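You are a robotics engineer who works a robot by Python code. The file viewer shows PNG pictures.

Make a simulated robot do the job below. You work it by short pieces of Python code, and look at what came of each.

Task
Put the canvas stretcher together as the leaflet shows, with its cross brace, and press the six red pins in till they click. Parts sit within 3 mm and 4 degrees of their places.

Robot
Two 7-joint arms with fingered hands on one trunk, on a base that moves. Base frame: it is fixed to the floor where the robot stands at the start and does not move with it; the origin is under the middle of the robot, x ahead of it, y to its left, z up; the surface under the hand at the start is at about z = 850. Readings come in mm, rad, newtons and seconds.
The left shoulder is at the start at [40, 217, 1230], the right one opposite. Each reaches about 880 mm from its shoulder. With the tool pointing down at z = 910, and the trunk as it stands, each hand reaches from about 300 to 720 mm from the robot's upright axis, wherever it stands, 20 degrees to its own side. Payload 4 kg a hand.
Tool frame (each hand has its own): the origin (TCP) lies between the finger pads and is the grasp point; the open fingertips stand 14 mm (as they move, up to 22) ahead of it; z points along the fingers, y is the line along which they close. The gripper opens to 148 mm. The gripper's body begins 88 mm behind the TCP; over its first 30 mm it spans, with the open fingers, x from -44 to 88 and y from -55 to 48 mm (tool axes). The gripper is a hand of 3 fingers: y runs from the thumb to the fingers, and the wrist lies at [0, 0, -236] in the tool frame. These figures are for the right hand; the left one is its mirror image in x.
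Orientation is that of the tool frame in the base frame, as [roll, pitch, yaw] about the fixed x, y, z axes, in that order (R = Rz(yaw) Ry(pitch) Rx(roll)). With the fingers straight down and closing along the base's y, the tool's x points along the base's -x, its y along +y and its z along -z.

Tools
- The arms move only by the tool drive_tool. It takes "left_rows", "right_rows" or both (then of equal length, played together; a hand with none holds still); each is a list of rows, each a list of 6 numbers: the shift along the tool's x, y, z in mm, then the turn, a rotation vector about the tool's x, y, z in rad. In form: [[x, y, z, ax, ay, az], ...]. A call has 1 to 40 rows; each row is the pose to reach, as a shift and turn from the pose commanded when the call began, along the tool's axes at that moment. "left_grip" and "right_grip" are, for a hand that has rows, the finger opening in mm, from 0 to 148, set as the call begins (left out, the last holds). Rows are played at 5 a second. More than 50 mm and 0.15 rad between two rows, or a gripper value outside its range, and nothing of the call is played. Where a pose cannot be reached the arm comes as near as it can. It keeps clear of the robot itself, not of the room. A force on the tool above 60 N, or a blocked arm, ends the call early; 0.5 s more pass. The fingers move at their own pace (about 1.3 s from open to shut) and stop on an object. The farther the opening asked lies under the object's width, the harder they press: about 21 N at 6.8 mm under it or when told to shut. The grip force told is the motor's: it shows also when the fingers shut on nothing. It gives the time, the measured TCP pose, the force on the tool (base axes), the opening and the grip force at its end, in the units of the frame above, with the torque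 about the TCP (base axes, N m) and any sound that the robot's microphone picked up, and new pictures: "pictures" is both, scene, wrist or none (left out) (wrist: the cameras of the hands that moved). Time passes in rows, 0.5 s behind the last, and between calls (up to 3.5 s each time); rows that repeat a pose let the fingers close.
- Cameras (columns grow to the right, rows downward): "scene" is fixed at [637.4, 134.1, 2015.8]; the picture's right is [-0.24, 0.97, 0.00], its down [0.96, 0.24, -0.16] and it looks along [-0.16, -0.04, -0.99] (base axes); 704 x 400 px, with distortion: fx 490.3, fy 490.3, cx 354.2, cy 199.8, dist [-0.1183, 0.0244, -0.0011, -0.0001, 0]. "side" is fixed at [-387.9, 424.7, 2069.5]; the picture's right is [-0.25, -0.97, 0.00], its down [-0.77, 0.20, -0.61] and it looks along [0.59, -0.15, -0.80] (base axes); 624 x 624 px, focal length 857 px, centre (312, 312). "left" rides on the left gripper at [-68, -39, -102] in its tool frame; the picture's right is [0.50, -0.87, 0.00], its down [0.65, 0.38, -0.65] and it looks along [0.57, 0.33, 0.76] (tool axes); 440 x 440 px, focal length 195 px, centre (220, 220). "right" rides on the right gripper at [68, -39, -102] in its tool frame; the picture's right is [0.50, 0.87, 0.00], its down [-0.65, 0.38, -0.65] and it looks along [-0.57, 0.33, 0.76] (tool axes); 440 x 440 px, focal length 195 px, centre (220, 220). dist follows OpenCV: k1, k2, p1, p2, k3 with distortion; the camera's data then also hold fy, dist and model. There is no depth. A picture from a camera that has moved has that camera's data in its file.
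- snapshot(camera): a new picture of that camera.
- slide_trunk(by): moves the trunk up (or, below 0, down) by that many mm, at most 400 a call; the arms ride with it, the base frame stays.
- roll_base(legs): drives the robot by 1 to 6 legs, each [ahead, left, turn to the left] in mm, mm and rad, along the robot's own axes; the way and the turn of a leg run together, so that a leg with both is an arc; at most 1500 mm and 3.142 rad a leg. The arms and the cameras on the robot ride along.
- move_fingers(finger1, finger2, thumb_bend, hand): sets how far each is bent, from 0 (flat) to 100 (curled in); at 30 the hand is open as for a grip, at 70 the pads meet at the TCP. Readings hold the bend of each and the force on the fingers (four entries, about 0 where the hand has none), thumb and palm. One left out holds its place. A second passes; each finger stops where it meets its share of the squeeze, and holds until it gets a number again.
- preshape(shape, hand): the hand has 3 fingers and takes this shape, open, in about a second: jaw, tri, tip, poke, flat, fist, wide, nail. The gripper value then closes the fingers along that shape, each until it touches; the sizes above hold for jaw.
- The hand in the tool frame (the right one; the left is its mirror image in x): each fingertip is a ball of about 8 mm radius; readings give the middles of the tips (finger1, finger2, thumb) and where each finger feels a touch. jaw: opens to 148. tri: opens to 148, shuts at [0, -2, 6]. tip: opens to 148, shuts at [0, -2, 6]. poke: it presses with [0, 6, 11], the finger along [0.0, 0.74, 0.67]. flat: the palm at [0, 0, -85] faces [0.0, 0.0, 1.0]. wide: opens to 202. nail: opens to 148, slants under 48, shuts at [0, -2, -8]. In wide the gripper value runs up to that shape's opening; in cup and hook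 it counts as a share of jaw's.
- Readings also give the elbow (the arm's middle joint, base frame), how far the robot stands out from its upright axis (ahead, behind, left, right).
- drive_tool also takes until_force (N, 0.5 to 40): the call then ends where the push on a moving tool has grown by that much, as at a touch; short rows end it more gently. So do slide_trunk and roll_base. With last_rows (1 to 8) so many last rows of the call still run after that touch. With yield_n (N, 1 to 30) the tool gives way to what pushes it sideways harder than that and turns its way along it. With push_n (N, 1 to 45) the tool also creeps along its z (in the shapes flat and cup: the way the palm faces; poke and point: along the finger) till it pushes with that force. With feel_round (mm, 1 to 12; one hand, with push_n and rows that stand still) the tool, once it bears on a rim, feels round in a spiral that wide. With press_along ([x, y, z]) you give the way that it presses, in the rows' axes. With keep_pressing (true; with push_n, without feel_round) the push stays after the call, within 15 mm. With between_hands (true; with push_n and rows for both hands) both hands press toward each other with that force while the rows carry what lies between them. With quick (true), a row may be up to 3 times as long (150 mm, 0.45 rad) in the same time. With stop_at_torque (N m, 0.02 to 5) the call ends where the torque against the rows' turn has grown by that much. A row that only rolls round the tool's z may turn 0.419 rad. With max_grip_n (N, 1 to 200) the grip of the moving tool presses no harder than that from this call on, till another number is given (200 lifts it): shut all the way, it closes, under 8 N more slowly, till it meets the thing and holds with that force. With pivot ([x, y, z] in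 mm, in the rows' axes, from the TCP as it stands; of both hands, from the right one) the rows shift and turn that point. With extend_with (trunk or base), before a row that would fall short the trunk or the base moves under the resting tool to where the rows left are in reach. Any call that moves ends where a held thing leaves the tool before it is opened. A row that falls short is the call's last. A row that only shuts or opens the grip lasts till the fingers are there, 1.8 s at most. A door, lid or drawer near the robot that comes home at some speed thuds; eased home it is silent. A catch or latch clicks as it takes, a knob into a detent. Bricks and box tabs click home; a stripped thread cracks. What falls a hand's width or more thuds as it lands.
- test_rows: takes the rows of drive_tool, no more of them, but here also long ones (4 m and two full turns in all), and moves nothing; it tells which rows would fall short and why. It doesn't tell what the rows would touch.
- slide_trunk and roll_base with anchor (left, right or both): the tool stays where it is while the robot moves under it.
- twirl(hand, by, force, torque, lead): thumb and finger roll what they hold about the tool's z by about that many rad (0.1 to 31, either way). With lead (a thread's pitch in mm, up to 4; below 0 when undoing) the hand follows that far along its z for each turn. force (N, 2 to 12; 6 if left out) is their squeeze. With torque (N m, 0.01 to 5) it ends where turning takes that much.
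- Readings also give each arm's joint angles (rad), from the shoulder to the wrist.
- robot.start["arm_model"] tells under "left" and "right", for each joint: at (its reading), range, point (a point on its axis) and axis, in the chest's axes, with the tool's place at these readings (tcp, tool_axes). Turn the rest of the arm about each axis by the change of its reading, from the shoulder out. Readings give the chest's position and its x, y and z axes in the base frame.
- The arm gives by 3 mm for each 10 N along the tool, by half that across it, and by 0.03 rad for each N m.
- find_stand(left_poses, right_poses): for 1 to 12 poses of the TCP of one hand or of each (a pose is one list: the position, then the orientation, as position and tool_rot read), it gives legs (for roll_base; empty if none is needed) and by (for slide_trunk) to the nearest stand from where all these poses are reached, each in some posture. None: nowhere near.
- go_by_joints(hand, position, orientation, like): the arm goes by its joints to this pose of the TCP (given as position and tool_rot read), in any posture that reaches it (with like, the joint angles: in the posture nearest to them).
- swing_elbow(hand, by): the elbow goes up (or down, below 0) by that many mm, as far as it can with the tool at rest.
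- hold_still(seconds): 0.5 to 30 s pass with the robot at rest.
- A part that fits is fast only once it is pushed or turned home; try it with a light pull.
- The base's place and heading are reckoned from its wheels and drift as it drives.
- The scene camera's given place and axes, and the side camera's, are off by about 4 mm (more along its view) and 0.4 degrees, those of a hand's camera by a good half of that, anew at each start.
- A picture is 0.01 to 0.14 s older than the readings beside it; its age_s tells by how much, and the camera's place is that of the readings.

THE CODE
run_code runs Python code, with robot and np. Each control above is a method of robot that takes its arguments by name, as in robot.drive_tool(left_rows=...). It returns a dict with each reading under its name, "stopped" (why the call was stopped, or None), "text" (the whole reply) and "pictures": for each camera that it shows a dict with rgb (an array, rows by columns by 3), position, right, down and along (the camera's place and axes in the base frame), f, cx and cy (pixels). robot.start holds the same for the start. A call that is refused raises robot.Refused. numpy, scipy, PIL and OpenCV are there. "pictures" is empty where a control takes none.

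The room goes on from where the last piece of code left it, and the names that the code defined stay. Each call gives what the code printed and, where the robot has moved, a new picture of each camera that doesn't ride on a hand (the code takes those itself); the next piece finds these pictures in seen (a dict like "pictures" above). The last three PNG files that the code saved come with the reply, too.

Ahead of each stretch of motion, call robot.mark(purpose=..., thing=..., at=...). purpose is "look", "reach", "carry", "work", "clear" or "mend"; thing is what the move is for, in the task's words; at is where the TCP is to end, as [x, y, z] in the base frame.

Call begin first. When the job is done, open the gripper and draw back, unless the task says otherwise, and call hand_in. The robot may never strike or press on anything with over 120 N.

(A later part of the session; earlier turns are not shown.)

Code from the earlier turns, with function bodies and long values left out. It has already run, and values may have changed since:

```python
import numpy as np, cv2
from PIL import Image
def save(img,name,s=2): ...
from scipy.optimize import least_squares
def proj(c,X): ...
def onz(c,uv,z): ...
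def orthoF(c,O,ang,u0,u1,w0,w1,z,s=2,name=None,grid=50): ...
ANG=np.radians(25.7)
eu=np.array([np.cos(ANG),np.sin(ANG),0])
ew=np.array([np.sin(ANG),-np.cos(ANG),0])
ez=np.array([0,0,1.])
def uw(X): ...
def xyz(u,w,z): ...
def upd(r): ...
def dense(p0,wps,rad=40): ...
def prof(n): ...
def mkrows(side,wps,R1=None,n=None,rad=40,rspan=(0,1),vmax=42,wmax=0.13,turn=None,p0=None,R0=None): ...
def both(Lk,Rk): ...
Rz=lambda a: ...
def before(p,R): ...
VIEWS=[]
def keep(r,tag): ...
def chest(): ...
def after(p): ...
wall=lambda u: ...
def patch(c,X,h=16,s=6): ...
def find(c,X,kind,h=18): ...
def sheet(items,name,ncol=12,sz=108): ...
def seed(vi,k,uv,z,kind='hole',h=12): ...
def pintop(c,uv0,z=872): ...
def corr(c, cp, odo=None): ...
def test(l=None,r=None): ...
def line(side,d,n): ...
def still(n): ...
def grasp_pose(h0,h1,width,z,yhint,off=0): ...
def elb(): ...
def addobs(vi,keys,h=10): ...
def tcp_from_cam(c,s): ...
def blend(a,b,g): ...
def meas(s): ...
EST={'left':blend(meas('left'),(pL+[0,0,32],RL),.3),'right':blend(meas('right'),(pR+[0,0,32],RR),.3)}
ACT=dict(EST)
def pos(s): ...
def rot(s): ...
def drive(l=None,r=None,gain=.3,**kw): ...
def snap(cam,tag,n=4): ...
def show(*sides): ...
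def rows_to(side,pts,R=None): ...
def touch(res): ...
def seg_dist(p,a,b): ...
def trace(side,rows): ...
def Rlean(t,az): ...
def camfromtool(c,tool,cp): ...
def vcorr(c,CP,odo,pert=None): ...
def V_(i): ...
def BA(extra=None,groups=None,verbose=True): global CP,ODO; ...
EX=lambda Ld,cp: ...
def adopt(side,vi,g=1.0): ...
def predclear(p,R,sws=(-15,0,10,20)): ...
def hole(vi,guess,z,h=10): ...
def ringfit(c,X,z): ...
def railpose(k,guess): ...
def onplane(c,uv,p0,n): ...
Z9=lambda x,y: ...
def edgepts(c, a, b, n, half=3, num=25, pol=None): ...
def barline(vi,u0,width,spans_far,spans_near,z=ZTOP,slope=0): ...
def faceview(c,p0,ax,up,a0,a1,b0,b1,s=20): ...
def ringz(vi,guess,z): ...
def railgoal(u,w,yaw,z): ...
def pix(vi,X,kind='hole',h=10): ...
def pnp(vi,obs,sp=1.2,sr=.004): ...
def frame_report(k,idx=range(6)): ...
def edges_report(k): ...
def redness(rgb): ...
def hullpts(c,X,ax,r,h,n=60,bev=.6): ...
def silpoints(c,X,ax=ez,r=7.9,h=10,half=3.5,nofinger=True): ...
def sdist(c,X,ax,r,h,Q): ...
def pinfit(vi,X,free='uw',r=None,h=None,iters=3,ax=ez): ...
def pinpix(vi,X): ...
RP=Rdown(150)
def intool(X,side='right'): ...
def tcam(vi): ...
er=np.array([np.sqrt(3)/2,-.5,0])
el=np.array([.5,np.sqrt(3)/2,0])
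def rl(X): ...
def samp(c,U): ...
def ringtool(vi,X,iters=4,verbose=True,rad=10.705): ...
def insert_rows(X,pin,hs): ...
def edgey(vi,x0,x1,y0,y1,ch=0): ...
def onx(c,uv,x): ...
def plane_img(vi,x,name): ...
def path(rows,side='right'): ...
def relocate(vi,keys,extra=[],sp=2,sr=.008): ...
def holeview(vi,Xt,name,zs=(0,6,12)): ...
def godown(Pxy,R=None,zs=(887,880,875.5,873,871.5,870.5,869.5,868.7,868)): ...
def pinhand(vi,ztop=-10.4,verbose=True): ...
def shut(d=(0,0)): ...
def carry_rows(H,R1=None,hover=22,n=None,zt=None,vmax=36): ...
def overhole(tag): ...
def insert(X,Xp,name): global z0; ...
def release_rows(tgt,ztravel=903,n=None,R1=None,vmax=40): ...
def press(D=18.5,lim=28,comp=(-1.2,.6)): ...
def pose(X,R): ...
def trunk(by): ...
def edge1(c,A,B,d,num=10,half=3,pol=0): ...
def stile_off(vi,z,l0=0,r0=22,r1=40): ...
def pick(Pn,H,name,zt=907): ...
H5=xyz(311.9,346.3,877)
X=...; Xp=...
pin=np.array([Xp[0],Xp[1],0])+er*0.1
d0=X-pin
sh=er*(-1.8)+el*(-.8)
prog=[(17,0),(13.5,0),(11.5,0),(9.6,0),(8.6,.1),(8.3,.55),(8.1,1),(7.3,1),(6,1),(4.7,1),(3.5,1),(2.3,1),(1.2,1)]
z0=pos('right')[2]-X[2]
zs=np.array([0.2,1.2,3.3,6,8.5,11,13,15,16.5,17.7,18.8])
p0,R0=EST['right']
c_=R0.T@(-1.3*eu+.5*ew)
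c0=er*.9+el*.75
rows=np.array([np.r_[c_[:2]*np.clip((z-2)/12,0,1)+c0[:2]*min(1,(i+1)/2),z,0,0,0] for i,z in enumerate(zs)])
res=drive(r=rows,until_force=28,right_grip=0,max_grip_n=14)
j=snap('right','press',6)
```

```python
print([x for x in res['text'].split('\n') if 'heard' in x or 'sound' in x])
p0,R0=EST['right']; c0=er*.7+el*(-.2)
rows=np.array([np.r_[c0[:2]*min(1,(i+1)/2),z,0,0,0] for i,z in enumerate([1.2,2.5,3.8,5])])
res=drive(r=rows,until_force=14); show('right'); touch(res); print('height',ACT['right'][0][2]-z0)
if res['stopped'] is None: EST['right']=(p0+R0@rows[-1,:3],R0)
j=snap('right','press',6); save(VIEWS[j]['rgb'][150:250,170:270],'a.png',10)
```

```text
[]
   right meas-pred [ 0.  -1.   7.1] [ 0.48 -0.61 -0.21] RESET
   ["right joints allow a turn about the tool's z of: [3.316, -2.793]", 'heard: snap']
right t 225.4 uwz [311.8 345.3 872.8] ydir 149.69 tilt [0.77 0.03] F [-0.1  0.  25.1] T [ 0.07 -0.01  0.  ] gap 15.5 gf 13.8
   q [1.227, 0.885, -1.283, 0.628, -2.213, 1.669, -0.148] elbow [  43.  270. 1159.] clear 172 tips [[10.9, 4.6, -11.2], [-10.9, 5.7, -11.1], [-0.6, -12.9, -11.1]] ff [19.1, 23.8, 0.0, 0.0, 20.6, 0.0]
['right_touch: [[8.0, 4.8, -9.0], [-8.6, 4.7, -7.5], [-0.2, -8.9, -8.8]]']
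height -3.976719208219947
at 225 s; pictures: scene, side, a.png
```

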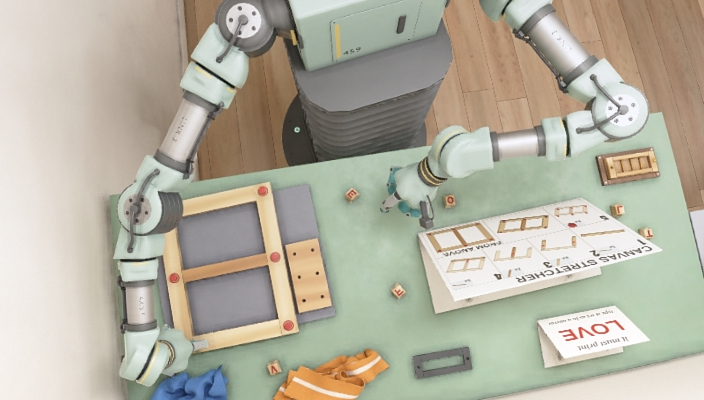

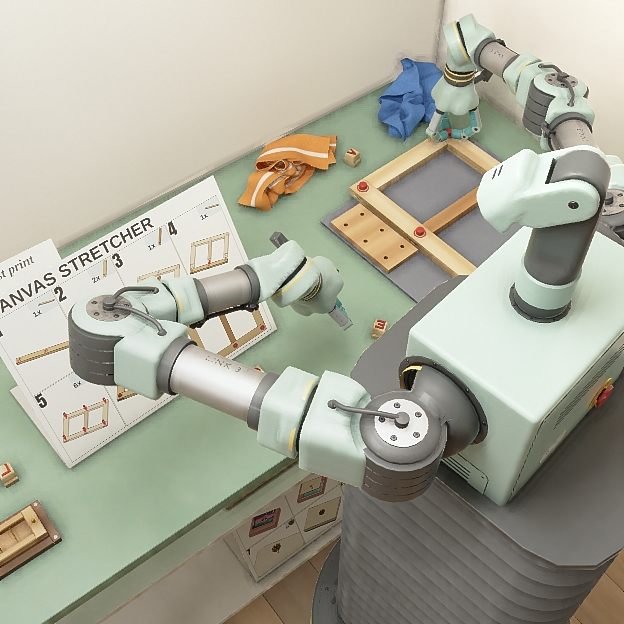

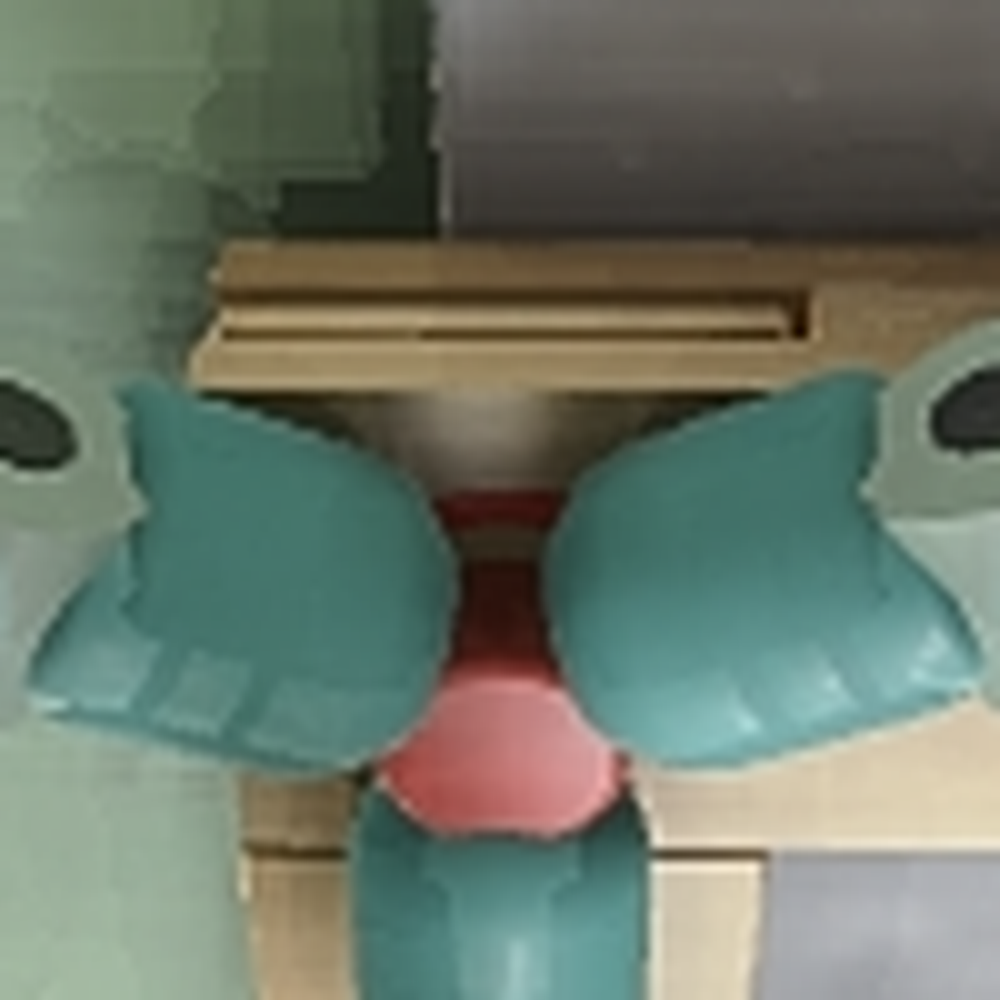

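```python
tgt=xyz(235,295,922)
pa=ACT['right'][0]; p0,R0=EST['right']; pu=np.r_[p0[:2]*.6+pa[:2]*.4,pa[2]+0.5]
first=np.array([np.r_[R0.T@(q-p0),0,0,0] for q in (pu,pu+ez*.7,pu+ez*8)]); pu=pu+ez*8
r2=mkrows('right',[np.r_[pu[:2],908],tgt],R1=RP,p0=pu,rad=12,vmax=30,rspan=(.15,1)); r2[:,:3]+=R0.T@(pu-p0)
rows=np.r_[first,r2]; print(path(rows))
if test(r=rows):
    robot.mark(purpose='clear',thing='canvas stretcher',at=[float(x) for x in xyz(120,60,1020)])
    res=drive(r=rows,right_grip=22,max_grip_n=200); show('right')
    j=snap('right','after pin6',8); print(j); save(VIEWS[j]['rgb'],'a.png',2.5)
```

```text
[[311.8 345.8 873.3]
 [311.8 345.8 874. ]
 [311.8 345.8 881.3]
 [311.8 345.8 896.6]
 [294.6 334.4 911.2]
 [270.9 318.7 915.5]
 [247.4 303.2 919.7]
 [235.  295.  922. ]]
every row is in reach
   right meas-pred [-0.3 -0.2 -1.2] [-0.05 -0.2  -0.09] 
   ["right joints allow a turn about the tool's z of: [2.967, -3.316]"]
right t 227.7 uwz [234.9 294.9 921.6] ydir 149.97 tilt [0.05 0.04] F [ 0.3  0.1 -0.6] T [0.04 0.01 0.03] gap 22.0 gf 0.0
   q [1.194, 1.211, -1.281, 1.428, -2.251, 1.787, 0.272] elbow [ -44.  346. 1186.] clear 91 tips [[15.8, 8.8, -7.7], [-16.2, 8.7, -8.0], [-0.4, -18.4, -7.8]] ff [0.0, 0.0, 0.0, 0.0, 0.1, 0.0]
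128
at 228 s; pictures: scene, side, a.png
```

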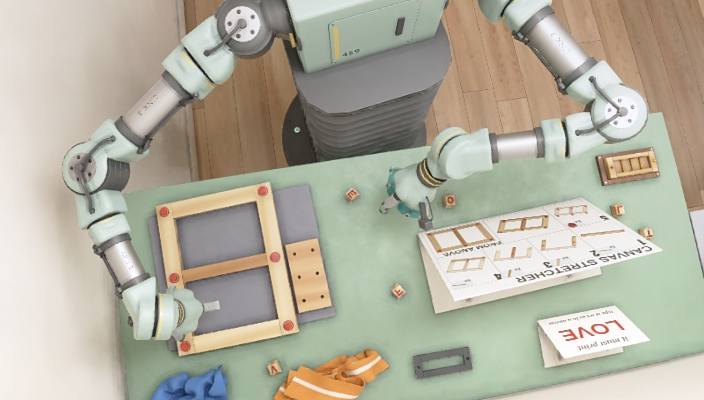

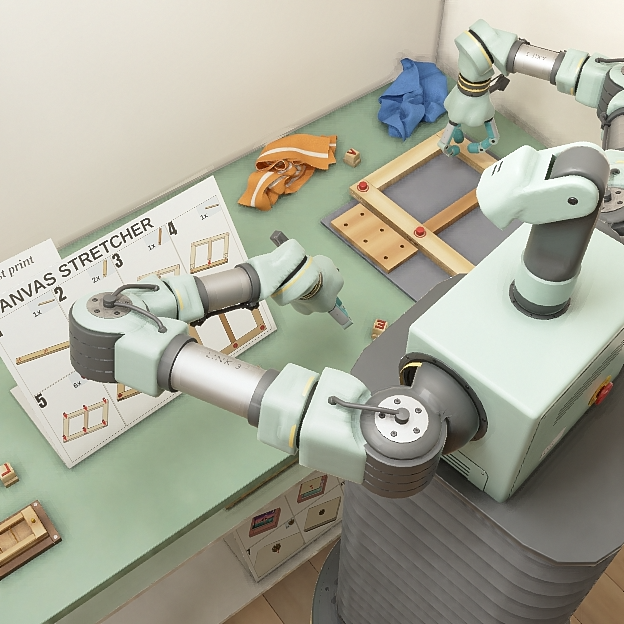

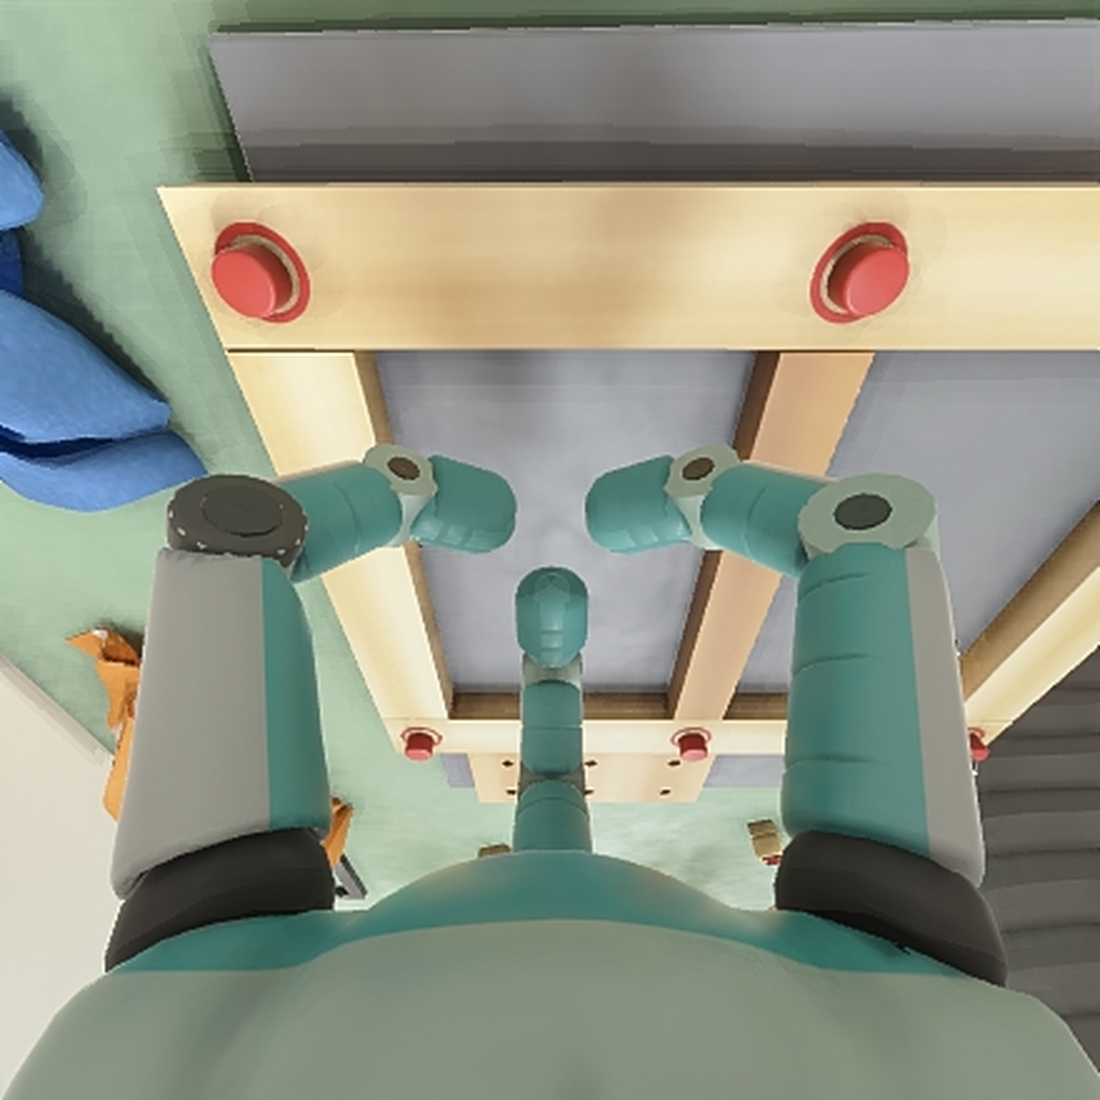

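```python
def seat(vi,g,nm):
    """ring centre (visible arc only) and the head's offset along the view, giving its height over the rail"""
    c=V_(vi); X=xyz(*g,876.8)
    for it in range(4):
        Q=[]
        for a in np.linspace(0,2*np.pi,90,endpoint=False):
            d=np.cos(a)*eu+np.sin(a)*ew; t=np.arange(10.7,14.6,.1); f=samp(c,proj(c,X+t[:,None]*d))
            if sdist(c,X+ez*10.3,ez,7.7,10,proj(c,X+11.5*d))[0]<1.5: continue
            G=f[:,1]/f[:,0]; lo,hi=G.min(),G[-5:].mean()
            if hi<.7 or lo>.5: continue
            kk=np.where((G[:-1]<(lo+hi)/2)&(G[1:]>=(lo+hi)/2))[0]
            if len(kk): Q.append(X+t[kk[-1]]*d+.05*d)
        Q=np.array(Q); s=least_squares(lambda x:np.linalg.norm(Q[:,:2]-x[:2],axis=1)-x[2],np.r_[X[:2],12],loss='soft_l1',f_scale=.2); X=np.r_[s.x[:2],876.8]
    # head: top face rim on the side away from the ring's visible arc
    a=np.linspace(0,2*np.pi,72,endpoint=False); out=[]
    U,_=hullpts(c,X+ez*10.3,ez,7.7,10); P=silpoints(c,X+ez*10.3,ez,7.7,10,half=3)
    keep=np.array([np.linalg.norm(onz(c,p,876.8)-X)>13.5 for p in P]); P=P[keep]
    s2=least_squares(lambda x:sdist(c,X+ez*x[0],ez,7.7,10,P),[10.3],loss='soft_l1',f_scale=.3)
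    print(nm,'ring',uw(X)[:2].round(1),'R %.2f'%s.x[2],'head top over rail %.1f'%s2.x[0],len(P))
for vi,g,nm in [(128,(311.5,345),'hole5'),(128,(152.5,345.5),'hole4'),(121,(311,105),'hole2'),(115,(151.5,104),'hole1'),(115,(311,104),'hole2')]:
    try: seat(vi,g,nm)
    except Exception as e: print(nm,e)
k=snap('scene','done',8); edges_report(k)
orthoF(V_(k),[440,-27],ANG,-60,360,-60,400,877,s=2.2,name='b.png',grid=50)
```

```text
hole5 ring [311.9 346.1] R 11.94 head top over rail 11.0 11
hole4 ring [152.3 346.2] R 11.98 head top over rail 10.0 10
hole2 ring [309.8 103.8] R 11.79 head top over rail 10.8 6
hole1 ring [151.3 102.9] R 11.92 head top over rail 10.7 11
hole2 ring [310.6 102.1] R 11.93 head top over rail 10.8 14
near [[-25.92, 12.12], [-25.21, 12.72]] rail ends [-26.03, -25.48]
far [[292.54, 330.94], [292.9, 331.21]] rail ends [330.45, 330.87]
at 228 s; pictures: b.png
```

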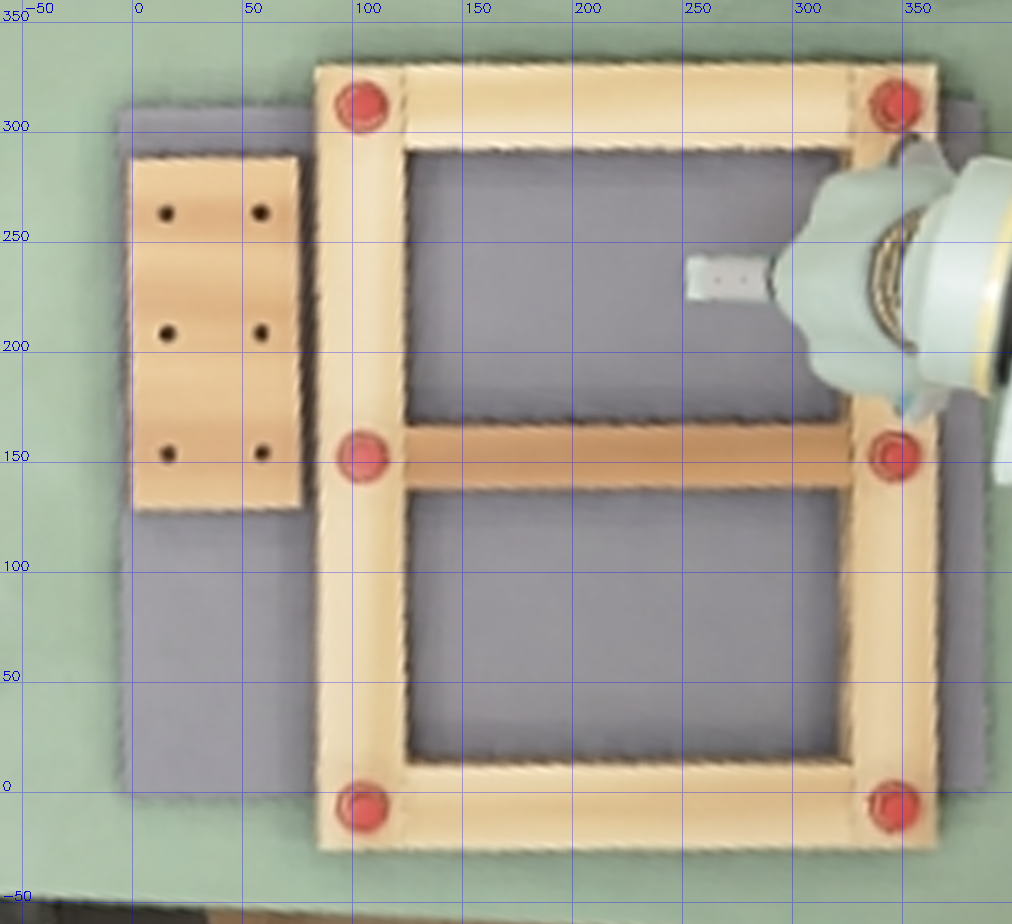

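```python
tgt=xyz(150,150,1030)
rows=mkrows('right',[tgt],R1=RP,vmax=40); print(predclear(tgt,RP))
if test(r=rows):
    robot.mark(purpose='clear',thing='canvas stretcher',at=[float(x) for x in tgt])
    res=drive(r=rows,right_grip=148); show('right')
    pL,RL=EST['left']; print([uw(pL+RL@np.array(t)).round() for t in ([-79,49,14],[79,49,14],[0,-90,14])])
    res=upd(robot.preshape(shape='jaw',hand='left')); print(res['stopped'],res['left_finger_gap'],res['left_ft_force'],res['left_finger forces'],[x for x in res['text'].split('\n') if 'heard' in x or 'touch' in x])
    k=snap('scene','final',6); edges_report(k)
    first=[i for i,v in enumerate(VIEWS) if v['cam']=='scene'][0]
    Image.fromarray(np.vstack([VIEWS[first]['rgb'],VIEWS[k]['rgb']])).resize((1056,1200),Image.LANCZOS).save('a.png')
```

```text
[(-15, 92, np.float64(0.0)), (0, 85, np.float64(0.0)), (10, 89, np.float64(0.0)), (20, 101, np.float64(0.0))]
every row is in reach
   right meas-pred [-2.3  1.8  0.2] [-0.07 -0.21 -0.08] 
   ["right joints allow a turn about the tool's z of: [2.618, -3.84]"]
right t 230.2 uwz [ 149.3  150.5 1030.1] ydir 149.98 tilt [0.05 0.05] F [-0.1 -0.4  0.6] T [0.05 0.   0.04] gap 147.6 gf 0.1
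   q [1.379, 1.236, -1.216, 2.075, -2.313, 2.178, 0.695] elbow [ -49.  350. 1217.] clear 87 tips [[70.9, 40.6, 6.2], [-70.9, 41.2, 5.9], [-0.5, -82.0, 5.9]] ff [0.0, 0.0, 0.0, 0.0, 0.0, 0.0]
[array([ 166., -224.,  921.]), array([  18., -170.,  921.]), array([ 131.,  -90., 1000.])]
None 147.0 [0.2, -0.5, 0.0] [0.0, 0.0, 0.0, 0.0, 0.1, 0.1] []
near [[-25.91, 12.12], [-25.22, nan]] rail ends [-26.03, -25.6]
far [[292.54, 330.94], [292.86, 331.23]] rail ends [330.46, 330.89]
at 231 s; pictures: scene, side, a.png
```

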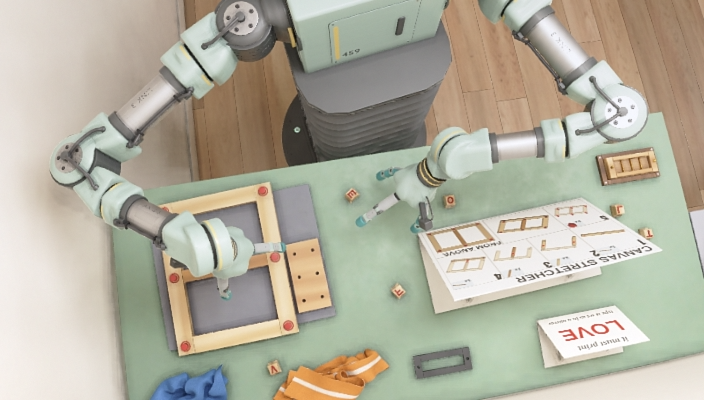

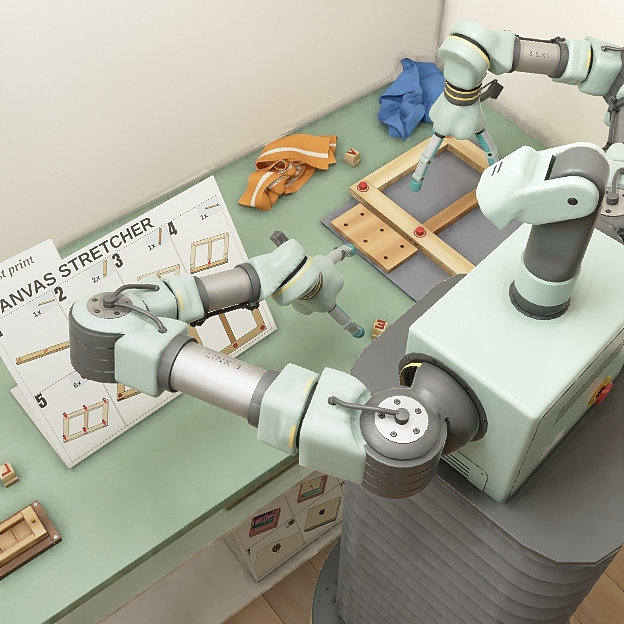

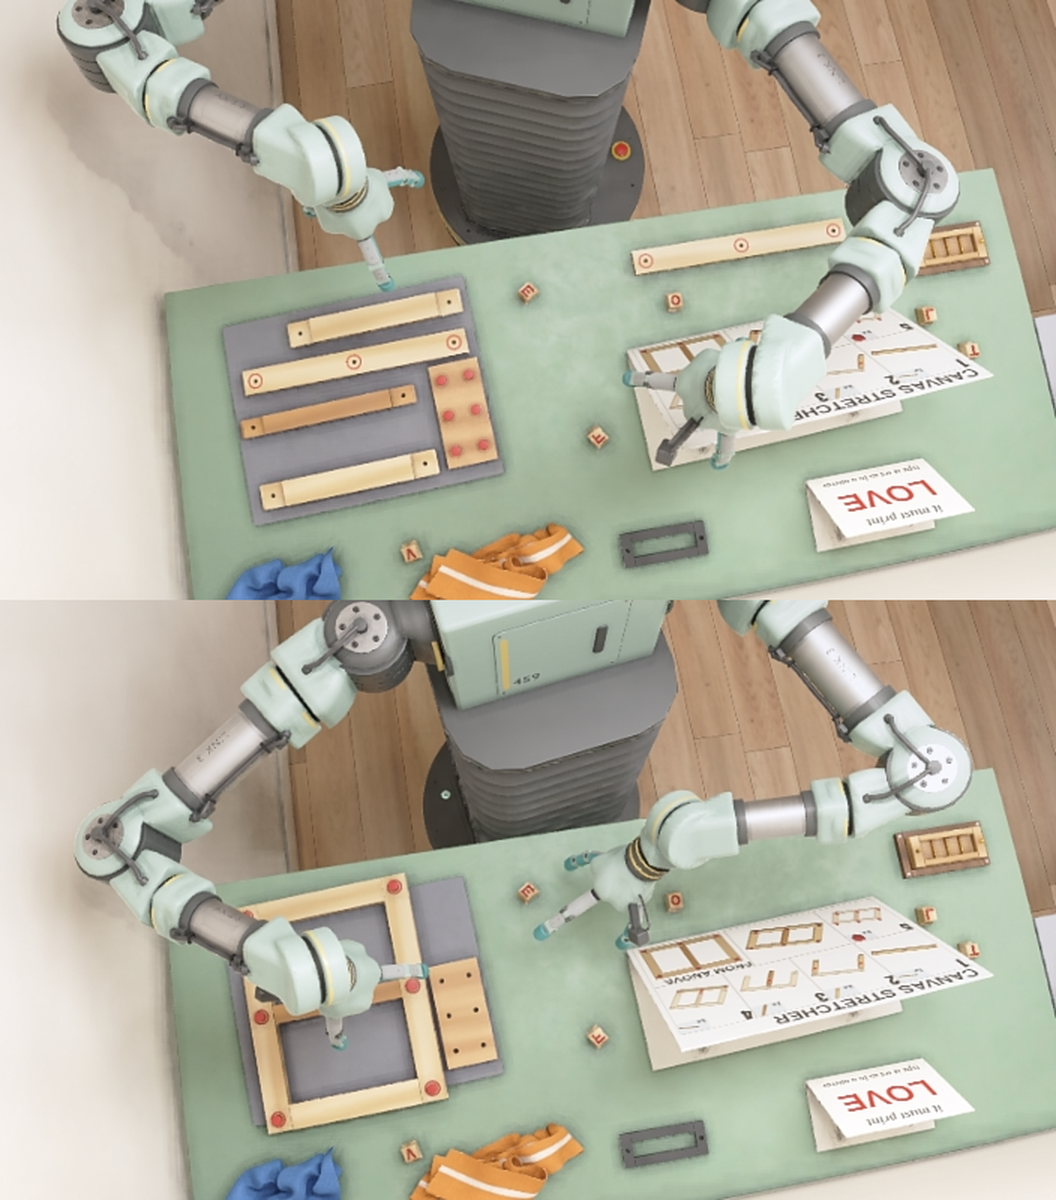

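Request:
hand_in()

```text
Handed in.
```

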